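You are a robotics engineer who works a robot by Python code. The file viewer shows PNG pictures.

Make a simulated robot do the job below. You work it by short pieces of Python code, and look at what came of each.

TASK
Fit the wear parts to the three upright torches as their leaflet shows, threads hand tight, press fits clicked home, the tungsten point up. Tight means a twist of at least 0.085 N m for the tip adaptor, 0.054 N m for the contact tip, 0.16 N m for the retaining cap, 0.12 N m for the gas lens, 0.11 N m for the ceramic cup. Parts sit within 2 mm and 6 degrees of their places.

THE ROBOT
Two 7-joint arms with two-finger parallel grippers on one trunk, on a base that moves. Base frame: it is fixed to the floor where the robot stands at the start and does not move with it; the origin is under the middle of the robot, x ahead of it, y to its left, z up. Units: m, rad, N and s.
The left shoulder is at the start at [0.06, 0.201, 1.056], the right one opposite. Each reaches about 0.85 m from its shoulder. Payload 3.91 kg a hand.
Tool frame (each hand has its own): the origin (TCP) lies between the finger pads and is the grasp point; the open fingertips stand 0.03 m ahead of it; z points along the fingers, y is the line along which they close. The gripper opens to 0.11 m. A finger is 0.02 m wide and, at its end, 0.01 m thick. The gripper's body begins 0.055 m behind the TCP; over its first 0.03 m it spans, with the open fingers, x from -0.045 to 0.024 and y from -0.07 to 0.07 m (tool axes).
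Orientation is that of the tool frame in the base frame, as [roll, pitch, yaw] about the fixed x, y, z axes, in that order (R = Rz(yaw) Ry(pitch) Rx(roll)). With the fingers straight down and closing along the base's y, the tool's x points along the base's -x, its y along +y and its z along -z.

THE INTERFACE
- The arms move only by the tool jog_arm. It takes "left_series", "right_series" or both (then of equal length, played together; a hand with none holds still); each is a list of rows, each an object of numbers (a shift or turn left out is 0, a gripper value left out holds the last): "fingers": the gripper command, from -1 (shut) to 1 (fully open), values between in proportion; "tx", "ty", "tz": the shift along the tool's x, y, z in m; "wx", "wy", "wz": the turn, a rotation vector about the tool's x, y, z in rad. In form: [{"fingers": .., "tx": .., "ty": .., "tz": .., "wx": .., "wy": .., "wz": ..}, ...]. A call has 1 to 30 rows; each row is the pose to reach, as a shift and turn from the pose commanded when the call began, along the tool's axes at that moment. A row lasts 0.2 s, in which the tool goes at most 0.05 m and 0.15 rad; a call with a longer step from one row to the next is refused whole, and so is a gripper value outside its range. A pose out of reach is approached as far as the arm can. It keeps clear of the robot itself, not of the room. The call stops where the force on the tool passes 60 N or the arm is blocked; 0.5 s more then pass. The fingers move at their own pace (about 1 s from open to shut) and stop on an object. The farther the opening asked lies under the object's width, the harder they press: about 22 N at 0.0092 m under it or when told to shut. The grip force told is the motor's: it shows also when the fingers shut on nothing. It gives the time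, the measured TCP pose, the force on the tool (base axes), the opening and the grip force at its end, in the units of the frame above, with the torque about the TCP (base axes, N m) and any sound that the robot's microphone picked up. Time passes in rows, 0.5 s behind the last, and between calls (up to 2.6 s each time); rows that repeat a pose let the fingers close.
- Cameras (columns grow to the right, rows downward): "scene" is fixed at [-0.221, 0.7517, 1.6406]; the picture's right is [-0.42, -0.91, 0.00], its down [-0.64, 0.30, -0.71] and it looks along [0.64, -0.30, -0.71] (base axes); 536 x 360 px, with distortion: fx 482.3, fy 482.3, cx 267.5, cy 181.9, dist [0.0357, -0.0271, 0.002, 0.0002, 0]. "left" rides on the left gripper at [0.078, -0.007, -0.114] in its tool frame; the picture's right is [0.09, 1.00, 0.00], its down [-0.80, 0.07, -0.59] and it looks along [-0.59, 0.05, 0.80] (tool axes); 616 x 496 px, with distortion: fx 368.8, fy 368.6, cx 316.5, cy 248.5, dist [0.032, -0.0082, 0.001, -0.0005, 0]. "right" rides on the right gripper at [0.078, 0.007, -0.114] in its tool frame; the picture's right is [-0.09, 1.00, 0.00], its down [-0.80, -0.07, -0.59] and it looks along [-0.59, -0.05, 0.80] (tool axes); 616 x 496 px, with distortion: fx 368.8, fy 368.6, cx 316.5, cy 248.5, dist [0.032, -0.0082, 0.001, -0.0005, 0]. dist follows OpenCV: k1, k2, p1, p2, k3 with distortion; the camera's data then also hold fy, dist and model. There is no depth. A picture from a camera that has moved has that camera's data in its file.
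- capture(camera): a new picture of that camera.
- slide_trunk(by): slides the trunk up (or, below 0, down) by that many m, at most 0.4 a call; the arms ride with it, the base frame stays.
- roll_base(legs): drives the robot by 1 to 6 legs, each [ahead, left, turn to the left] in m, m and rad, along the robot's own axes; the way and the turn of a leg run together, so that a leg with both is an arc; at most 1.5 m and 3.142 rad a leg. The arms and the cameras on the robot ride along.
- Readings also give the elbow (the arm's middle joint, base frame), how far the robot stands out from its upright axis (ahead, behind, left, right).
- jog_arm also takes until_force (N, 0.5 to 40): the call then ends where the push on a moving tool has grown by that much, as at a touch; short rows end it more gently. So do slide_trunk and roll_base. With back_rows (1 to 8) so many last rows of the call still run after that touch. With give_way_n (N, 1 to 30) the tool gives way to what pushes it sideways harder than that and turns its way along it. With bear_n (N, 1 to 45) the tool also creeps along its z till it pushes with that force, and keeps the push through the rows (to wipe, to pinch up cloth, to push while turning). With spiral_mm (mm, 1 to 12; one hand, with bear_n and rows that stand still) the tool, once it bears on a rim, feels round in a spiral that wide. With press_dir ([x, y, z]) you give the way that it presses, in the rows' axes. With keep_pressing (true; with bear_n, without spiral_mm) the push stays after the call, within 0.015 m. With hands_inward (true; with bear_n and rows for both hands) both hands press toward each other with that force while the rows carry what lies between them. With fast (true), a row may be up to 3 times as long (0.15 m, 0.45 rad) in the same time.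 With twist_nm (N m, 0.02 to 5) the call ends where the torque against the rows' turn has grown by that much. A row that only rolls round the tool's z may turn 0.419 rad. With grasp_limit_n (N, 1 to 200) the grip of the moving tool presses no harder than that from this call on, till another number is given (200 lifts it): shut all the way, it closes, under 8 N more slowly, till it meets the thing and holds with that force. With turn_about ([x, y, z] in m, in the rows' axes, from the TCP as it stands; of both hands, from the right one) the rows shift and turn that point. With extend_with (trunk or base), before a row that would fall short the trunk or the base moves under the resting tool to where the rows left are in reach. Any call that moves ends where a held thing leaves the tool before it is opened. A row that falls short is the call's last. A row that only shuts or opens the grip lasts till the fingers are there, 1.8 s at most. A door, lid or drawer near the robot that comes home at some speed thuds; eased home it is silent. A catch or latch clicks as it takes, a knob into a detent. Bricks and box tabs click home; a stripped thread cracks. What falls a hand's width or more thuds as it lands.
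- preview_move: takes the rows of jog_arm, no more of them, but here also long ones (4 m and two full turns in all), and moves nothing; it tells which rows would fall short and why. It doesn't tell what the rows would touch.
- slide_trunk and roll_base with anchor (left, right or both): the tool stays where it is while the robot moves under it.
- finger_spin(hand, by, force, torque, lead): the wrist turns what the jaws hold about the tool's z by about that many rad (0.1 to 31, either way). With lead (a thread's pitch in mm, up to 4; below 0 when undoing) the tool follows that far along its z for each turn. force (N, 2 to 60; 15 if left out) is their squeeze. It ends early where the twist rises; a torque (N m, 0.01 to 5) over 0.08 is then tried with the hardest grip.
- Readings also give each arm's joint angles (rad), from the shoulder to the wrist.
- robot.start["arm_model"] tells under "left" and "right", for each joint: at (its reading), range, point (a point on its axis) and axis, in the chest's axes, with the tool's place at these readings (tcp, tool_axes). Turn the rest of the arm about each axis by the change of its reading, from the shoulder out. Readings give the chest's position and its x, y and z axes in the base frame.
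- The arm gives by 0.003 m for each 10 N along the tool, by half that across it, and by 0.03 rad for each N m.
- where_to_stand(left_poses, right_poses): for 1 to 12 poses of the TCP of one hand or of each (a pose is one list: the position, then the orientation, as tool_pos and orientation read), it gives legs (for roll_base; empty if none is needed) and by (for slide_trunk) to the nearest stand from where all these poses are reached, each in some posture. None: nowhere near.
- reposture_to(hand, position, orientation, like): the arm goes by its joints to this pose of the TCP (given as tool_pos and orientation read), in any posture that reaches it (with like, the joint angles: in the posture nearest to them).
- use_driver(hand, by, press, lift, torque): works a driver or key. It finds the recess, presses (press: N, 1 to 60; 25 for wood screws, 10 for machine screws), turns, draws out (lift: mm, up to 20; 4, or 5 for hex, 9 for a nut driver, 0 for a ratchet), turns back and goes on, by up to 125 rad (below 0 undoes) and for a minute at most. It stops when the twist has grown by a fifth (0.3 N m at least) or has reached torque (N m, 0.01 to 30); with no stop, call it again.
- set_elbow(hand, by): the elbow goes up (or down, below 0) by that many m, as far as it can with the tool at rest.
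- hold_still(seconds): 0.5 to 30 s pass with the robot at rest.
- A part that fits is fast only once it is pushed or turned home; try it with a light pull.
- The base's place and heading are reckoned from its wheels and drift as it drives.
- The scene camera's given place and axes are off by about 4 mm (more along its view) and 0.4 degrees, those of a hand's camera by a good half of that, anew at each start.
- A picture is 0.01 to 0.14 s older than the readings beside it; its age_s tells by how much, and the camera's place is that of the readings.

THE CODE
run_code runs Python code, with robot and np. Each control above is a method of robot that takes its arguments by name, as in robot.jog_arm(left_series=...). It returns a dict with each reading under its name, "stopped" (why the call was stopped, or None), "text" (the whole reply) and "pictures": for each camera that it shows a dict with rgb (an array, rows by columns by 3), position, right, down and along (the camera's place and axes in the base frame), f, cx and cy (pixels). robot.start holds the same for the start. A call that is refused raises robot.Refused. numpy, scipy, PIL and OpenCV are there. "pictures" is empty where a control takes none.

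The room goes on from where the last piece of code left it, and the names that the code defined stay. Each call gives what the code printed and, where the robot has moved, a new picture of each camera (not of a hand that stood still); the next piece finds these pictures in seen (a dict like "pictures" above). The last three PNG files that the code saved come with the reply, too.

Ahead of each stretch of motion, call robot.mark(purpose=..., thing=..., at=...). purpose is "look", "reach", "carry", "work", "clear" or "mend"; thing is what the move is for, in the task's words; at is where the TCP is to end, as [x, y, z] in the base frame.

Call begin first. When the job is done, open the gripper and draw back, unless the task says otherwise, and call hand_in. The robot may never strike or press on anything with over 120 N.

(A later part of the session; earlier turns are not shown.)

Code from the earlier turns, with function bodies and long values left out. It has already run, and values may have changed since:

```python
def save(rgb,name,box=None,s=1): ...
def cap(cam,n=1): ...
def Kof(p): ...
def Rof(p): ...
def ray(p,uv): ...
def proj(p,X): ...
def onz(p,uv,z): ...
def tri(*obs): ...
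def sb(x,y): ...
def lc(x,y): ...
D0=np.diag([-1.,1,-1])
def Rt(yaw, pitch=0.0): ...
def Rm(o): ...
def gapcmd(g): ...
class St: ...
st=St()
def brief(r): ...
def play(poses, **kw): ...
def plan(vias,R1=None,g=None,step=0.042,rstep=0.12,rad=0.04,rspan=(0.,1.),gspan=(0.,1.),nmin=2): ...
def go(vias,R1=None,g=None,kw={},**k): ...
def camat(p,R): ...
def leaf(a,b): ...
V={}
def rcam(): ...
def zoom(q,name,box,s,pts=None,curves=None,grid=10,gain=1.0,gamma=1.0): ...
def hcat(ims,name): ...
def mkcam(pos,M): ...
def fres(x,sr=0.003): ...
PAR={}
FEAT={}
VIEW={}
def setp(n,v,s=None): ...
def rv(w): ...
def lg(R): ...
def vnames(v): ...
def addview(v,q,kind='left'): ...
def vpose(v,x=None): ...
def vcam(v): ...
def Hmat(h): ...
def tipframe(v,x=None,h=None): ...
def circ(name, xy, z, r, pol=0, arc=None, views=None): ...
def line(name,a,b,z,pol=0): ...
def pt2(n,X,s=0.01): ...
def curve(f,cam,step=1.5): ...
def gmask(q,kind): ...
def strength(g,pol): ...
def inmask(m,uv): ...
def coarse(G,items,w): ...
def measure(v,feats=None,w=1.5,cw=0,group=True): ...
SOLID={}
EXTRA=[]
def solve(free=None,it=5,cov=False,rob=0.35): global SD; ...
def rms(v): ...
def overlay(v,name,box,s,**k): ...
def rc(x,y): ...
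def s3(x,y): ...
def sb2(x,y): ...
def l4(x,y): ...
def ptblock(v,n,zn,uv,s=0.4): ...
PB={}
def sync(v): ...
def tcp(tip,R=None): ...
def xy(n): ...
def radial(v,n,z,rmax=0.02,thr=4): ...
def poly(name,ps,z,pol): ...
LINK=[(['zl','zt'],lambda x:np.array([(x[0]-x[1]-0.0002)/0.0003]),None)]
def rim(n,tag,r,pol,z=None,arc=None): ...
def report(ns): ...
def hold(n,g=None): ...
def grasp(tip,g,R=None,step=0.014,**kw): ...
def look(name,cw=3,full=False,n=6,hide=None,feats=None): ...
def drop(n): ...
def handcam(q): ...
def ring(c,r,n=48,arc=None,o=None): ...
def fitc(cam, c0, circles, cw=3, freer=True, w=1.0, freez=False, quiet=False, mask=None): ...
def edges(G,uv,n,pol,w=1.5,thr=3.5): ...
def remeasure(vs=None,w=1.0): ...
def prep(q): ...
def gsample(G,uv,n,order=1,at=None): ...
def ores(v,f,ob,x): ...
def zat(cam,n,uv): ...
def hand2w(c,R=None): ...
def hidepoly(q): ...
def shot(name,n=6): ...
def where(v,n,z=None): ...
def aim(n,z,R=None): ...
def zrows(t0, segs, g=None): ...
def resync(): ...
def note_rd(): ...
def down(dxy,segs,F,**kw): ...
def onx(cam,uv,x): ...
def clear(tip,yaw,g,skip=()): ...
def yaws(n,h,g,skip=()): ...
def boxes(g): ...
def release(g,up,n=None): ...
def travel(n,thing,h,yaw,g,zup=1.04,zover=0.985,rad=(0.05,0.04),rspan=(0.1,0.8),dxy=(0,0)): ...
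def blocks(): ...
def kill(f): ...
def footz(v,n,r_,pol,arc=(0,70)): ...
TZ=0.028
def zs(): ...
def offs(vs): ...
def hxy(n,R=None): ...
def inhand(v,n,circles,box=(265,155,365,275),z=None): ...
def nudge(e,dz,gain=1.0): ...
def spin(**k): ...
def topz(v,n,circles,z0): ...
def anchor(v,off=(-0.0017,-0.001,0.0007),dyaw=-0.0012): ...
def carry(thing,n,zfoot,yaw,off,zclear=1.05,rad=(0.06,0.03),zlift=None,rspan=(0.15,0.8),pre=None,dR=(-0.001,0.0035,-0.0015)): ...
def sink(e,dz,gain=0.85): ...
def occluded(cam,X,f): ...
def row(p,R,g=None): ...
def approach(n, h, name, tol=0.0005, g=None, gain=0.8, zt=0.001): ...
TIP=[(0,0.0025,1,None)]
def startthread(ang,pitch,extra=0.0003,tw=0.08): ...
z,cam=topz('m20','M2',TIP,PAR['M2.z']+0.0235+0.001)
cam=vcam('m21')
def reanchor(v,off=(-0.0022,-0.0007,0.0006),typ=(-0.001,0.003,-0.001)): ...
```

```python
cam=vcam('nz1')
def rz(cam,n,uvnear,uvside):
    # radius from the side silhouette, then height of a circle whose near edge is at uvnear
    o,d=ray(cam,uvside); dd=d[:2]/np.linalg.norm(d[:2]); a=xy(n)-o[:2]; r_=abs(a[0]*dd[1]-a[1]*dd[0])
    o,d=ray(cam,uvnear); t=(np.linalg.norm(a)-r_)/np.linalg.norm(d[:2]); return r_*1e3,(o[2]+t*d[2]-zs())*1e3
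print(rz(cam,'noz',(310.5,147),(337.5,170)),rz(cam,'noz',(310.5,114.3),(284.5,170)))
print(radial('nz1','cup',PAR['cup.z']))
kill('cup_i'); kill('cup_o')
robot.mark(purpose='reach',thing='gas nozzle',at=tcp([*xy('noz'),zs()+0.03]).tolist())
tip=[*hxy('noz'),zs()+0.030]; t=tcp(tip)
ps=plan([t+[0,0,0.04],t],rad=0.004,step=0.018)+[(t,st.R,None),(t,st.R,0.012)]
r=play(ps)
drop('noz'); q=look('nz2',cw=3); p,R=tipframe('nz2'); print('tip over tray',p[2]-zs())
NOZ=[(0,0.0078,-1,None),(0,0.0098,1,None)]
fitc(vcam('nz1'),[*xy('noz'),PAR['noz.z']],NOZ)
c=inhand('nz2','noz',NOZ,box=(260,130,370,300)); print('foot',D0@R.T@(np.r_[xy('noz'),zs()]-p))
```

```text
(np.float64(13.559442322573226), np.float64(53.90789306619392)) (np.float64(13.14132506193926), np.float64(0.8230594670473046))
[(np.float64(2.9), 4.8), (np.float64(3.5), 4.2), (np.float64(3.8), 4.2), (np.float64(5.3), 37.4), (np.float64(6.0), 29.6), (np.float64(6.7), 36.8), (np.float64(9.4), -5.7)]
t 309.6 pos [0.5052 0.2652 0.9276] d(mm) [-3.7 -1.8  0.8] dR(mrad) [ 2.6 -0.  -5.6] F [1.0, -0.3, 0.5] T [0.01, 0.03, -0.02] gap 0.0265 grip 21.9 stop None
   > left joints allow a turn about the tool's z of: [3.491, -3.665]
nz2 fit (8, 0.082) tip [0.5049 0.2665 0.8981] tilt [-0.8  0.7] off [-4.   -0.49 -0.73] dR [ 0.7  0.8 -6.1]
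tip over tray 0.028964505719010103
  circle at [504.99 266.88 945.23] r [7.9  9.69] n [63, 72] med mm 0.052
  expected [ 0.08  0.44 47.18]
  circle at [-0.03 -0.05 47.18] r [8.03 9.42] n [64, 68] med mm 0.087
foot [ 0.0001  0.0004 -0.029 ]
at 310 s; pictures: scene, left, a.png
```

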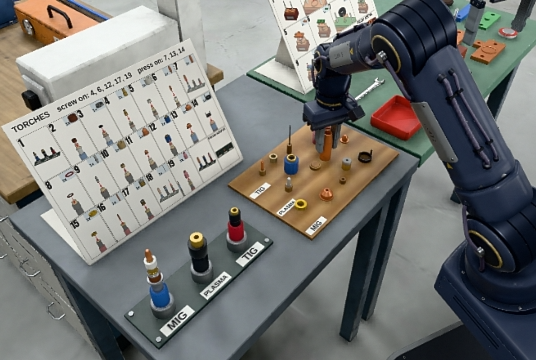

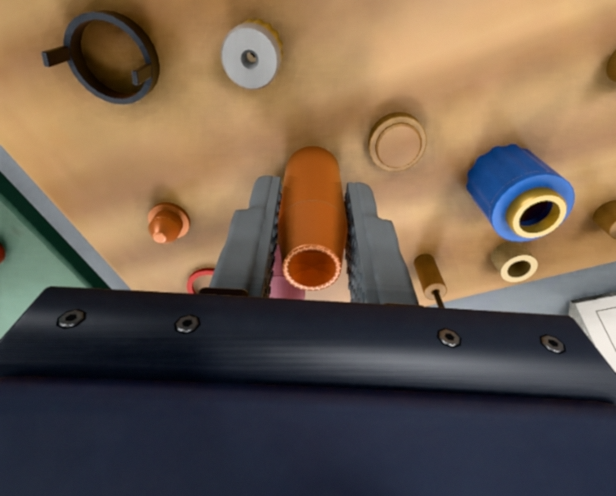

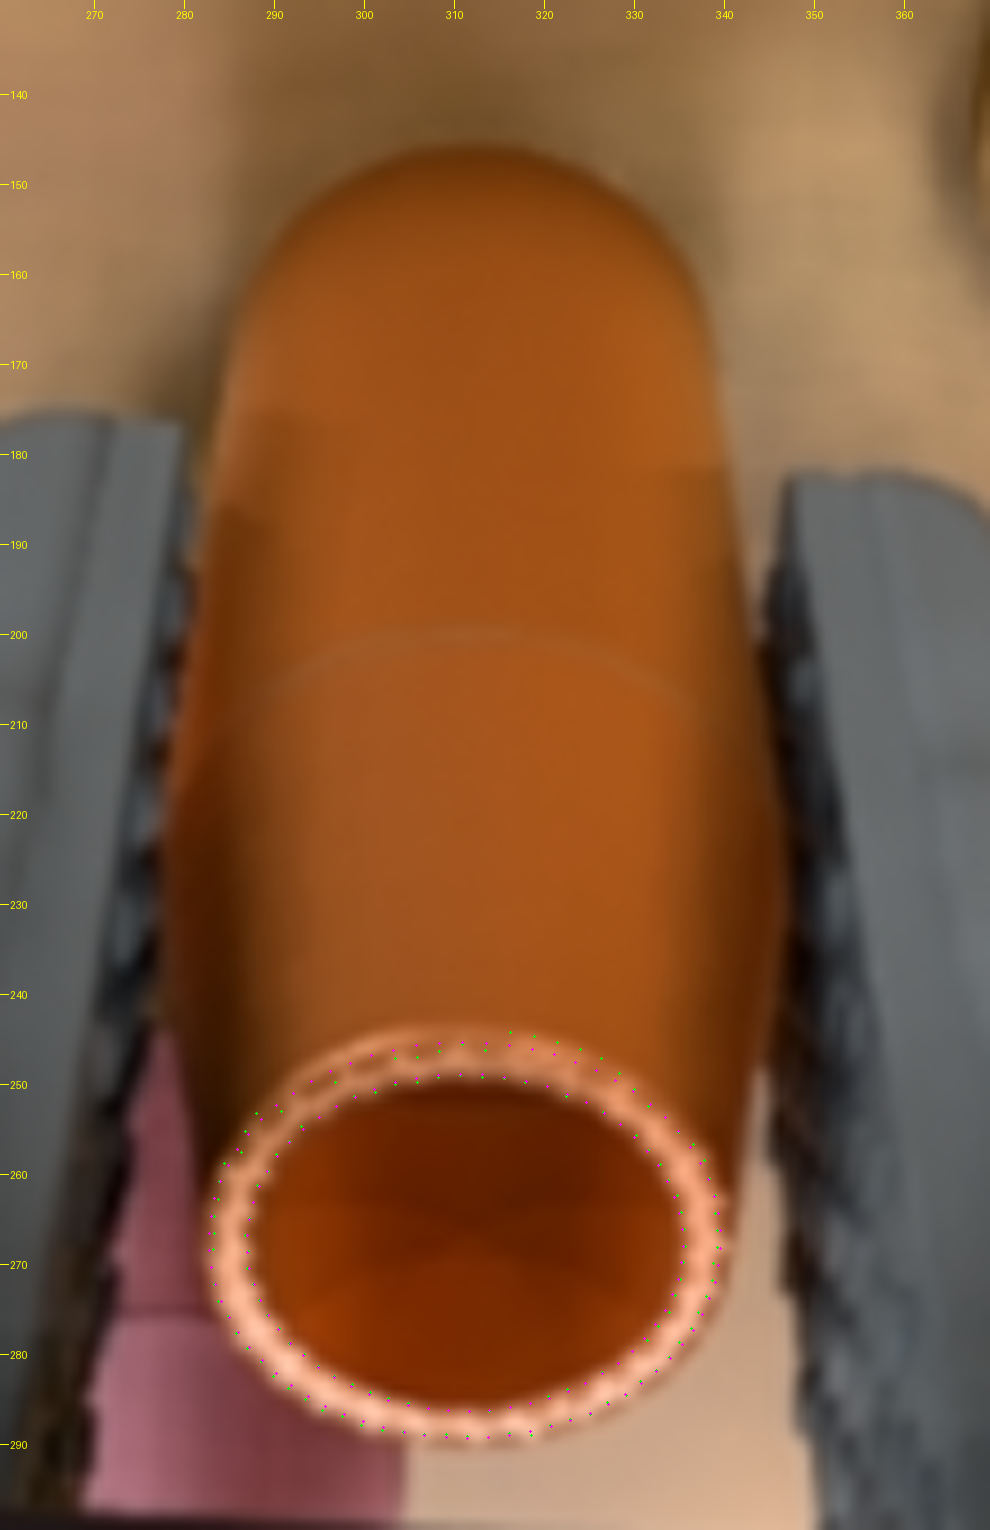

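```python
st.held=(np.array([0.0,0.0001,-0.029]),[(0,0.055,0.0134),(0.055,0.076,0.012)])
anchor('nz2',off=(-0.002,-0.0009,-0.0003),dyaw=-0.0018)
r=carry('gas nozzle','M2',PAR['M2.z']+0.004,0,(-2.6,-0.3,0.7),zclear=1.125,zlift=1.08,rad=(0.06,0.03))
q=look('m22',cw=4,full=True); e=where('m22','M2')
hcam=handcam(q); c,rs=fitc(hcam,[0,0,0.0472],NOZ); fitc(hcam,st.held[0],[(0,0.0133,0,(0,75))],freer=False); fitc(handcam(V['nz2']),st.held[0],[(0,0.0133,0,(0,75))],freer=False)
overlay('m22','b.png',(240,80,390,300),6)
```

```text
t 314.3 pos [0.2752 0.7293 1.0788] d(mm) [-1.3 -0.8  2.7] dR(mrad) [ 4.6 -4.   2.6] F [0.6, 0.3, -1.2] T [0.02, 0.02, -0.04] gap 0.0264 grip 22.5 stop None
   > left joints allow a turn about the tool's z of: [1.92, -4.363]
m22 fit (22, 0.063) tip [0.2753 0.7294 1.0504] tilt [3.  4.6] off [-1.15 -0.71  2.27] dR [ 4.6 -3.   2.6]
  part foot from M2 [ 1.61 -0.24  5.56]
  circle at [-0.05  0.   47.2 ] r [7.99 9.36] n [63, 69] med mm 0.091
  circle at [  0.09  -0.04 -29.  ] r [13.3] n [30] med mm 0.1
  circle at [  0.14   0.17 -29.  ] r [13.3] n [30] med mm 0.048
at 314 s; pictures: scene, left, b.png
```

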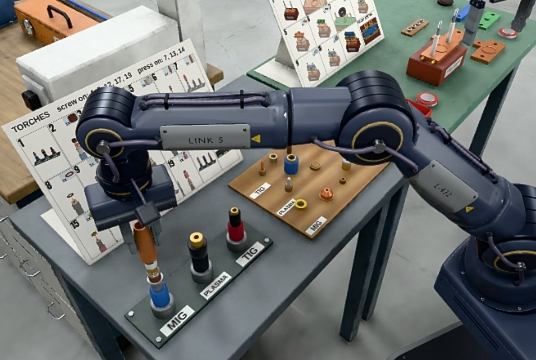

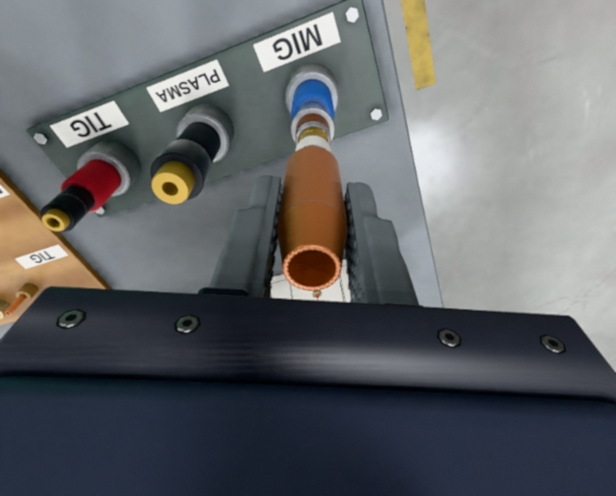

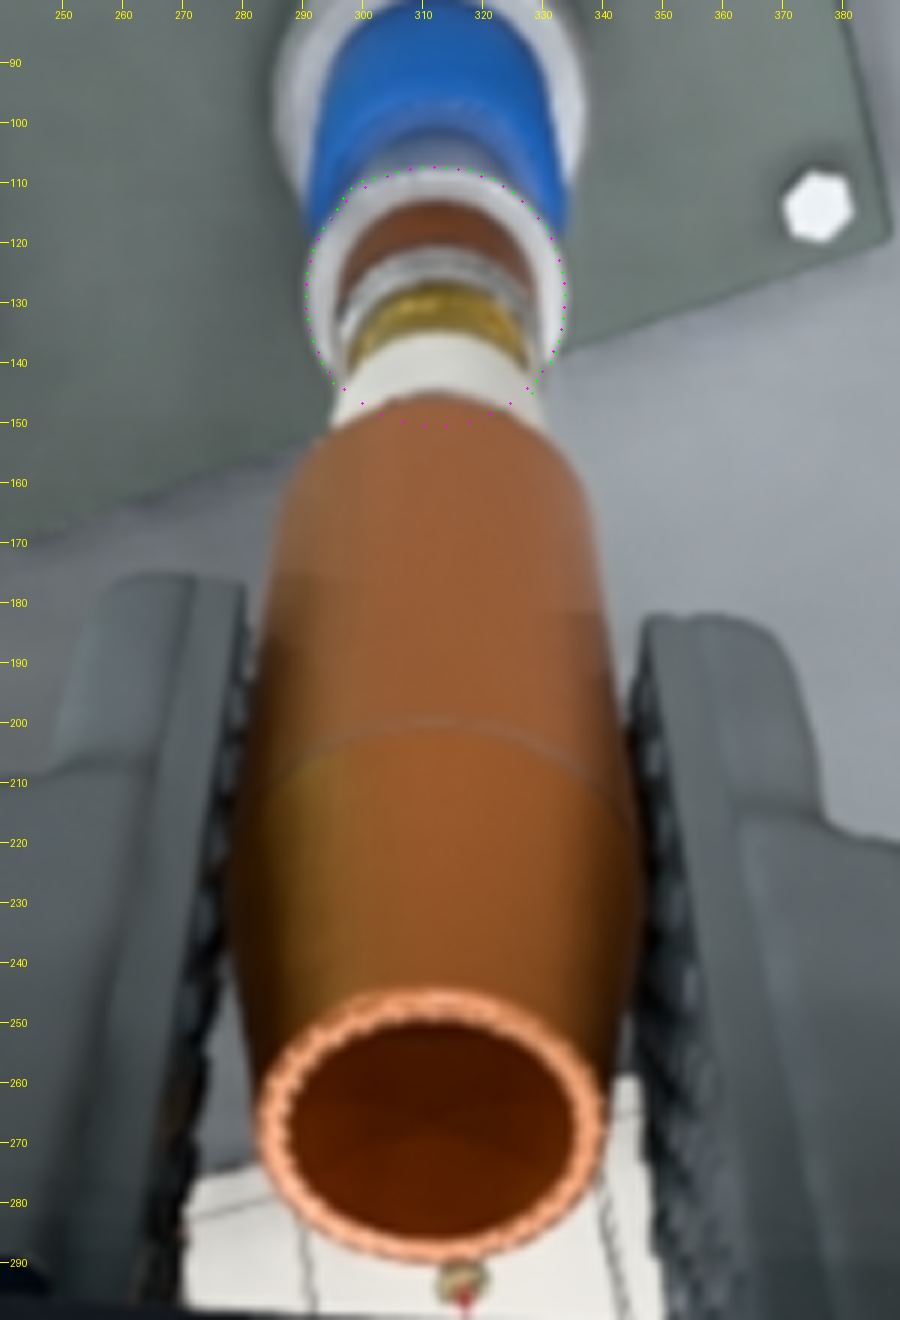

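```python
r=down(-e[:2]*0.9,[(0.002,.002),(0.003,.003),(0.004,.0015),(0.022,.0045)],4.0)
q=look('m23',cw=3); e=where('m23','MIG','MIG.zf')
```

```text
t 316.9 pos [0.2741 0.7299 1.0466] d(mm) [-0.9 -0.4  1.5] dR(mrad) [ 4.6 -4.   2.6] F [0.6, -0.3, -0.8] T [0.02, -0.01, -0.03] gap 0.0264 grip 21.9 stop None
   > left joints allow a turn about the tool's z of: [1.92, -4.363]
m23 fit (18, 0.047) tip [0.2736 0.7294 1.0181] tilt [2.8 4.1] off [-1.48 -0.97  0.97] dR [ 4.1 -2.8  2.4]
  part foot from MIG [-0.26 -0.01 23.87]
at 317 s; pictures: scene, left
```

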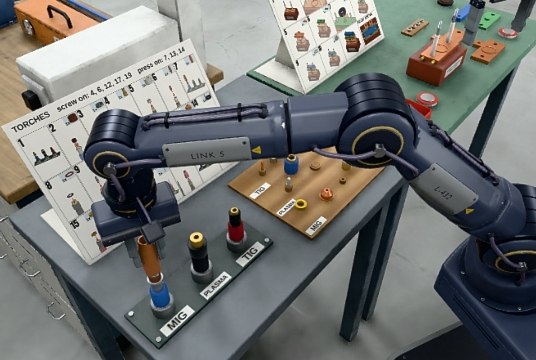

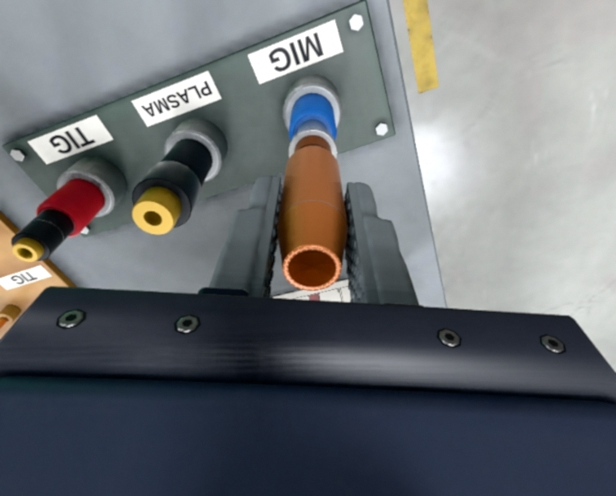

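```python
robot.mark(purpose='work',thing='gas nozzle',at=(st.p-[0,0,0.024]).tolist())
r=down([0.0001,0],[(0.003,.003),(0.022,.0015)],5.0)
q=look('m24',cw=3); e=where('m24','MIG','MIG.zf')
hcam=handcam(q); c,rs=fitc(hcam,[0,0,0.0472],NOZ)
overlay('m24','b.png',(240,80,390,300),6)
```

```text
t 319.3 pos [0.2719 0.7281 1.037 ] d(mm) [-3.1 -2.2 -8.1] dR(mrad) [ 2.6 -4.   2.6] F [-0.5, -0.9, -2.1] T [0.0, -0.03, 0.0] gap 0.0264 grip 22.1 stop stopped in row 9 (left hand): the force on the tool changed by as much as was asked; the commanded pose now lies on the row's line, as far along as the tool got
   > left joints allow a turn about the tool's z of: [1.92, -4.363]
   > stopped in row 9 (left hand): the force on the tool changed by as much as was asked; the commanded pose now lies on the row's line, as far along as the tool got
m24 fit (16, 0.05) tip [0.2724 0.7292 1.0072] tilt [3.2 2.5] off [-2.74 -1.13 -0.29] dR [ 2.5 -3.2  2.3]
  part foot from MIG [-1.4  -0.22 13.02]
  circle at [ 0.    0.04 47.2 ] r [7.98 9.52] n [63, 72] med mm 0.062
at 319 s; pictures: scene, left, b.png
```

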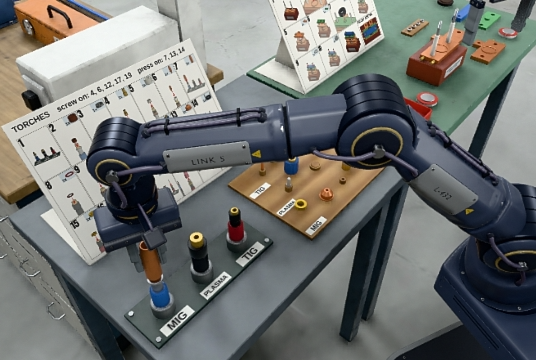

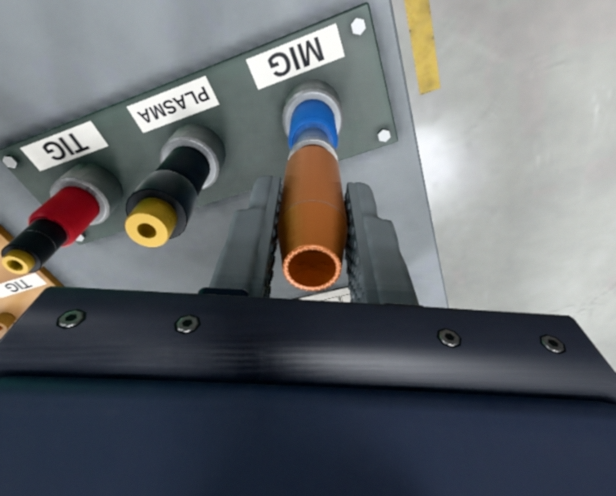

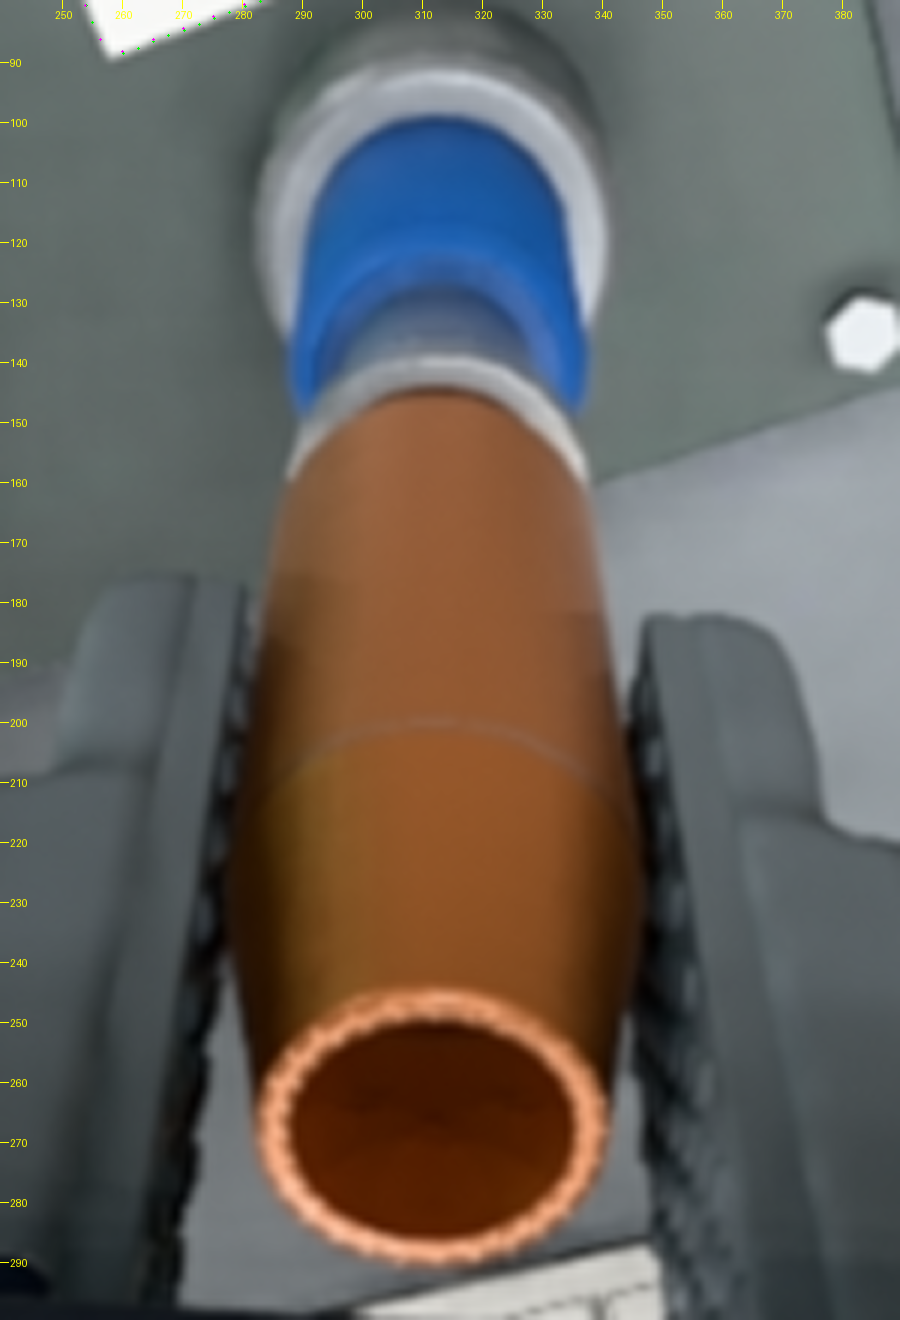

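```python
r=down([0.0012,0.0002],[(0.0001,.001),(0.0002,.001),(0.003,.001),(0.012,.0015)],5.0)
q=look('m25',cw=3); e=where('m25','MIG','MIG.zf')
hcam=handcam(q); c,rs=fitc(hcam,[0,0,0.0472],NOZ)
```

```text
t 321.0 pos [0.2722 0.7281 1.0367] d(mm) [-2.9 -2.2  1.2] dR(mrad) [2.6 1.  4.6] F [-0.6, -1.0, -0.9] T [-0.04, 0.09, -0.01] gap 0.0264 grip 22.0 stop stopped in row 6 (left hand): the force on the tool changed by as much as was asked; the commanded pose now lies on the row's line, as far along as the tool got
   > left joints allow a turn about the tool's z of: [1.92, -4.363]
   > stopped in row 6 (left hand): the force on the tool changed by as much as was asked; the commanded pose now lies on the row's line, as far along as the tool got
m25 fit (17, 0.045) tip [0.2726 0.7292 1.007 ] tilt [-0.   3.4] off [-3.77 -1.28 -0.23] dR [3.4 0.  2.9]
  part foot from MIG [-1.33 -0.15 12.78]
  circle at [-0.    0.04 47.2 ] r [7.98 9.52] n [63, 72] med mm 0.066
at 321 s; pictures: scene
```

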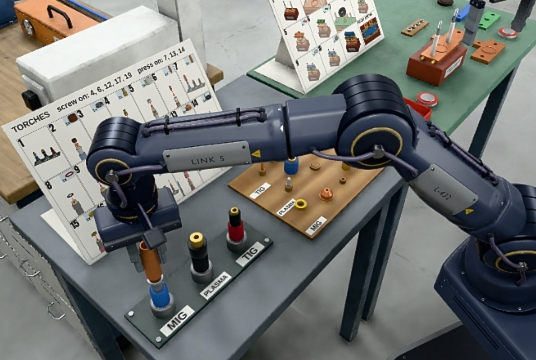

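```python
r=play([(st.p+[0,0,0.0016],st.R,None)])
q=look('m26',cw=3); e=where('m26','MIG','MIG.zf')
```

```text
t 321.3 pos [0.2723 0.7282 1.0367] d(mm) [-4.  -2.3 -0.1] dR(mrad) [2.6 2.  4.6] F [-3.5, 0.3, -3.7] T [0.0, 0.2, -0.03] gap 0.0264 grip 22.1 stop None
   > left joints allow a turn about the tool's z of: [1.92, -4.363]
m26 fit (16, 0.051) tip [0.2726 0.7292 1.007 ] tilt [-1.1  3.1] off [-3.7  -1.32 -1.84] dR [3.1 1.1 2.9]
  part foot from MIG [-1.29 -0.19 12.76]
at 321 s; pictures: scene
```

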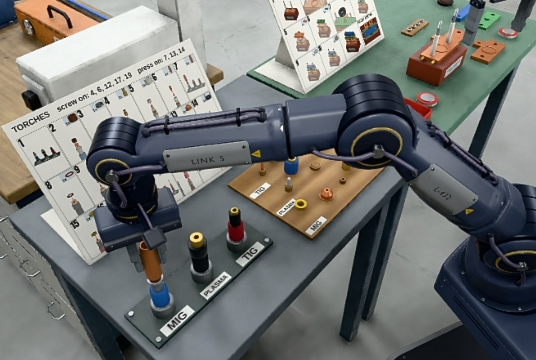

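```python
r=down([-0.0008,-0.0001],[(0.0016,.002),(0.019,.0012)],17.0)
q=look('m27',cw=3); e=where('m27','MIG','MIG.zf')
hcam=handcam(q); c,rs=fitc(hcam,[0,0,0.0472],NOZ)
overlay('m27','b.png',(240,80,390,300),6)
```

```text
t 324.9 pos [0.2732 0.7284 1.0229] d(mm) [-2.3 -2.   6.7] dR(mrad) [ 7.6 -4.   3.6] F [-0.8, 0.2, 10.9] T [-0.04, 0.08, 0.0] gap 0.0264 grip 22.1 stop None
   > left joints allow a turn about the tool's z of: [1.92, -4.363]
   > heard: snap
m27 fit (14, 0.042) tip [0.2738 0.7297 0.995 ] tilt [5.3 9.5] off [-1.75 -0.72  6.85] dR [ 9.4 -5.3  2.3]
  part foot from MIG [0.04 0.49 0.86]
  circle at [-0.    0.02 47.2 ] r [7.97 9.47] n [63, 72] med mm 0.059
at 325 s; pictures: scene, left, b.png
```

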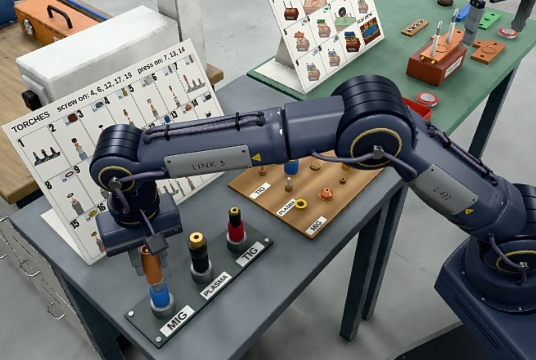

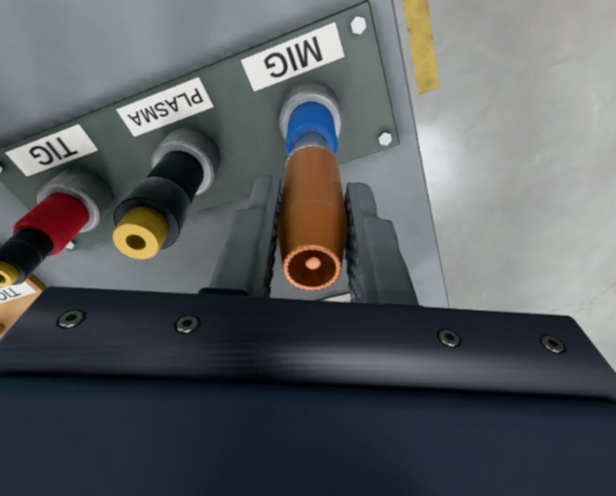

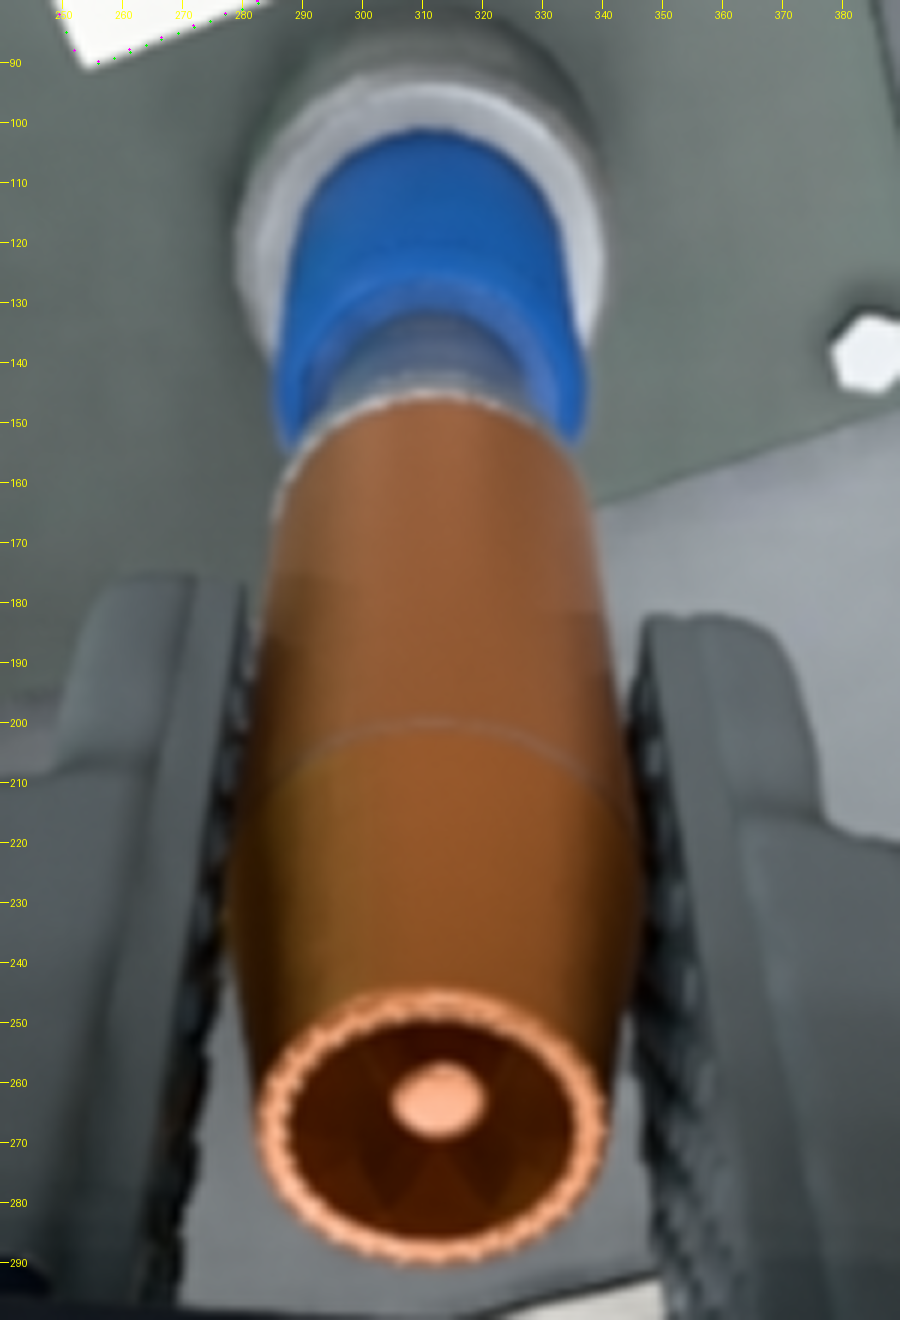

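```python
def pull(up,n=4):
    p0=st.p.copy(); return play([(p0+[0,0,up*(i+1)/n],st.R,None) for i in range(n)]+[(p0+[0,0,up],st.R,None)])
r=pull(0.0095)
q=look('m28',cw=3); e=where('m28','MIG','MIG.zf'); c,rs=fitc(handcam(q),[0,0,0.0472],NOZ)
report(['oring','pnoz','guide','PLA'])
hcat([zoom(vcam('df1'),None,(0,245,70,305),10),zoom(vcam('L0'),None,(185,255,220,290),18)],'a.png')
S1=cap('scene',8); zoom(S1,'b.png',(305,115,355,150),20)
```

```text
t 326.0 pos [0.2732 0.7284 1.0229] d(mm) [-2.3 -2.  -2.8] dR(mrad) [ 7.6 -4.   1.6] F [2.0, 3.5, -6.2] T [0.15, -0.02, 0.02] gap 0.0264 grip 22.1 stop None
   > left joints allow a turn about the tool's z of: [1.92, -4.363]
m28 fit (14, 0.041) tip [0.2738 0.7297 0.9951] tilt [5.3 8.7] off [-1.76 -0.74 -2.61] dR [ 8.7 -5.4  2. ]
  part foot from MIG [0.03 0.46 0.9 ]
  circle at [-0.01  0.05 47.2 ] r [7.96 9.49] n [63, 72] med mm 0.066
oring [0.5844 0.2115] h 4.19 {} {}
pnoz [0.5338 0.1959] h 20.88 {} {}
guide [0.4602 0.1843] h 8.98 {} {}
PLA [0.3127 0.6432] h 113.5 {'ri': np.float64(4.81), 'ro': np.float64(10.93)} {}
at 326 s; pictures: scene, a.png, b.png
```

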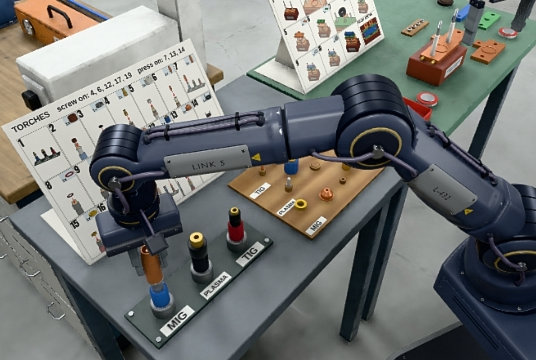

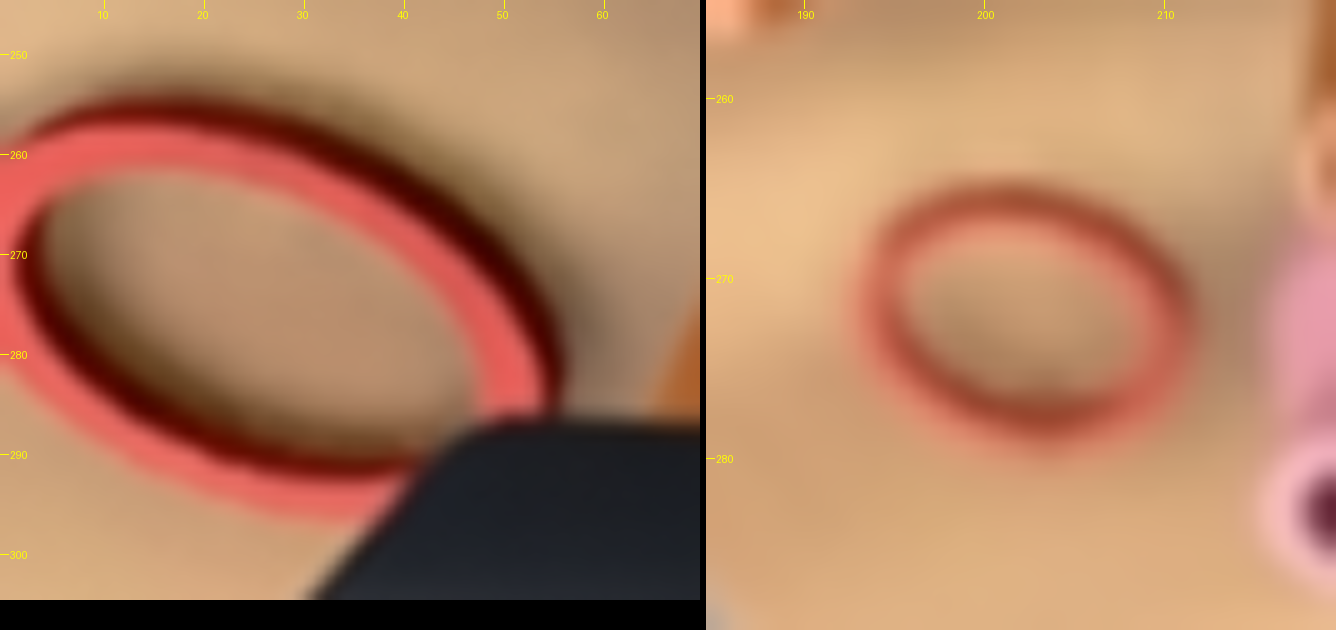

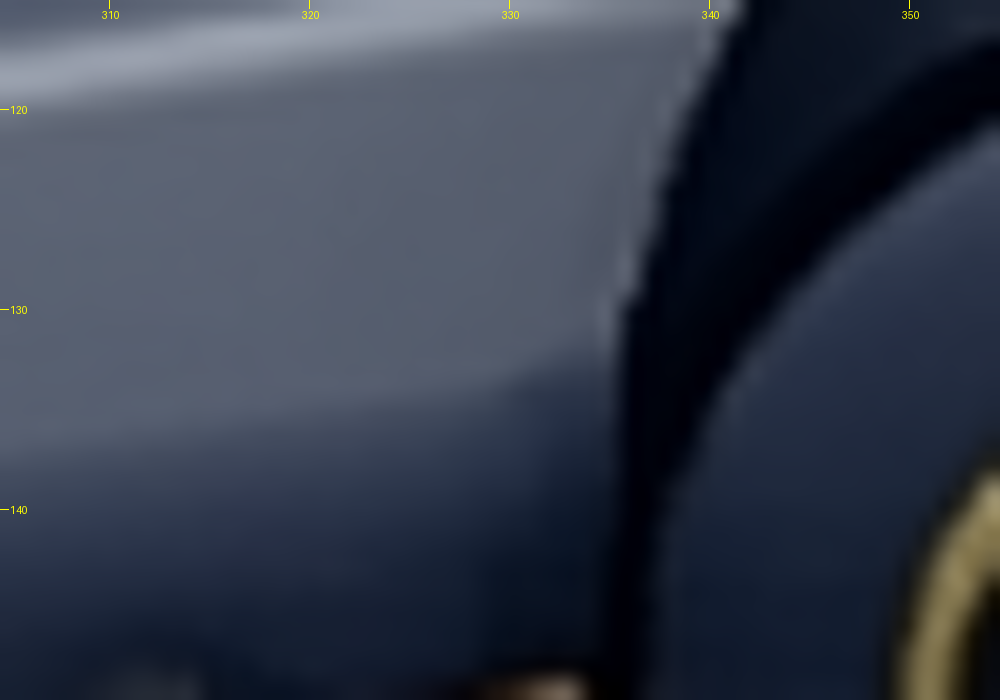

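```python
MIGTOP=PAR['MIG.zf']+0.077
SOLID['MIG']=lambda:(PAR['MIG.x'],PAR['MIG.y'],[(0.87,0.895,0.023),(0.895,0.935,0.017),(0.935,MIGTOP,0.0135)])
cam=vcam('df1'); m=np.ones((496,616),np.uint8); m[284:,36:]=0; m[:,:2]=0; m[297:]=0
for z in (0.002,0.003,0.004):
    c,rs=fitc(cam,[*xy('oring'),zs()+z],[(0,0.0118,-1,(100,180)),(0,0.0142,1,(0,80)),(0,0.0118,1,(0,70)),(-0.003,0.0142,-1,(0,70))],cw=4,mask=m,w=1.3)
zoom(cam,'a.png',(0,245,70,305),12,curves=cam['dbg'])
yaws('oring',0.001,0.04)
```

```text
circle at [586.73 210.28 871.07] r [11.9  14.93 11.77 14.72] n [23, 27, 27, 28] med mm 0.051
  circle at [585.53 210.78 872.07] r [11.81 14.86 11.72 14.64] n [23, 27, 27, 28] med mm 0.049
  circle at [584.33 211.28 873.07] r [11.73 14.79 11.66 14.55] n [23, 27, 27, 28] med mm 0.048
oring [(-120, 2.9, 'cup'), (-105, 9.4, 'pnoz'), (-90, 6.3, 'pnoz'), (-75, 7.6, 'pnoz'), (-60, 6.5, 'pnoz'), (-45, 7.9, 'pnoz'), (-30, 14.8, 'cup'), (-15, 6.6, 'cup'), (0, -1.4, 'cup'), (15, -2.3, 'cup'), (30, -1.6, 'cup'), (45, -3.0, 'cup'), (60, 2.9, 'cup'), (75, 9.4, 'pnoz'), (90, 6.3, 'pnoz'), (105, 7.6, 'pnoz'), (120, 6.5, 'pnoz')]
at 326 s; pictures: a.png
```

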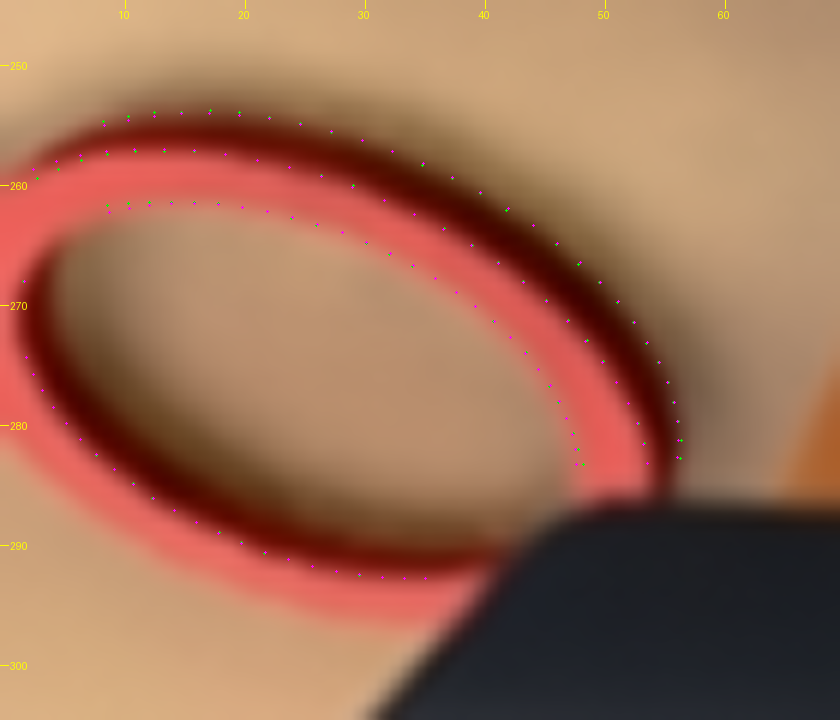

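```python
pt2('oring',[0.5858,0.2107],0.002); setp('oring.z',zs()+0.0027,0.0004)
for k in [k for k in PB if k[0] in('oring','guide','pnoz','cup')]: PB[k]=(PB[k][0],PB[k][1],np.ones(2)/3.0)
EXTRA[:]=list(PB.values())+LINK
setp('oring.ri',0.0118,0.0005); setp('oring.ro',0.0149,0.0005)
circ('oring_i','oring','oring.z','oring.ri',0); circ('oring_o','oring','oring.z','oring.ro',0)
for f in ('oring_i','oring_o'): FEAT[f]['views']=lambda v:v not in('S0','L0','R0')
release(0.04,0.07,'gas nozzle')
st.off=np.array([-0.0026,-0.0005,0.0003])
r=travel('oring','O-ring',0.02,-30,0.042,zup=1.095,zover=1.02,rad=(0.035,0.06))
q=look('or1',cw=5,full=True); report(['oring','pnoz']); print(tipframe('or1')[0][:2]-xy('oring'))
overlay('or1','a.png',(0,0,616,300),2.6); overlay('or1','b.png',(250,130,380,240),10)
```

```text
t 327.8 pos [0.2743 0.7289 1.0232] d(mm) [-1.2 -1.5 -2.5] dR(mrad) [ 7.6 -4.   1.6] F [0.8, 0.4, 0.0] T [-0.04, 0.01, 0.0] gap 0.0406 grip 0.1 stop None
   > left joints allow a turn about the tool's z of: [1.92, -4.363]
t 332.6 pos [0.5864 0.2095 0.9163] d(mm) [-2.  -1.7  0.2] dR(mrad) [-0.1 -3.4  5. ] F [-0.2, -0.6, 0.2] T [0.02, 0.01, 0.02] gap 0.0419 grip 0.0 stop None
   > left joints allow a turn about the tool's z of: [2.967, -3.84]
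or1 fit (4, 0.056) tip [0.5876 0.2102 0.8872] tilt [3.3 1.4] off [-0.81 -1.02 -0.85] dR [ 1.4 -3.3  2.4]
oring [0.5859 0.2106] h 3.42 {'ri': np.float64(11.86), 'ro': np.float64(14.84)} {}
pnoz [0.5401 0.1921] h 12.48 {} {}
[ 0.0017 -0.0004]
at 333 s; pictures: scene, left, a.png, b.png
```

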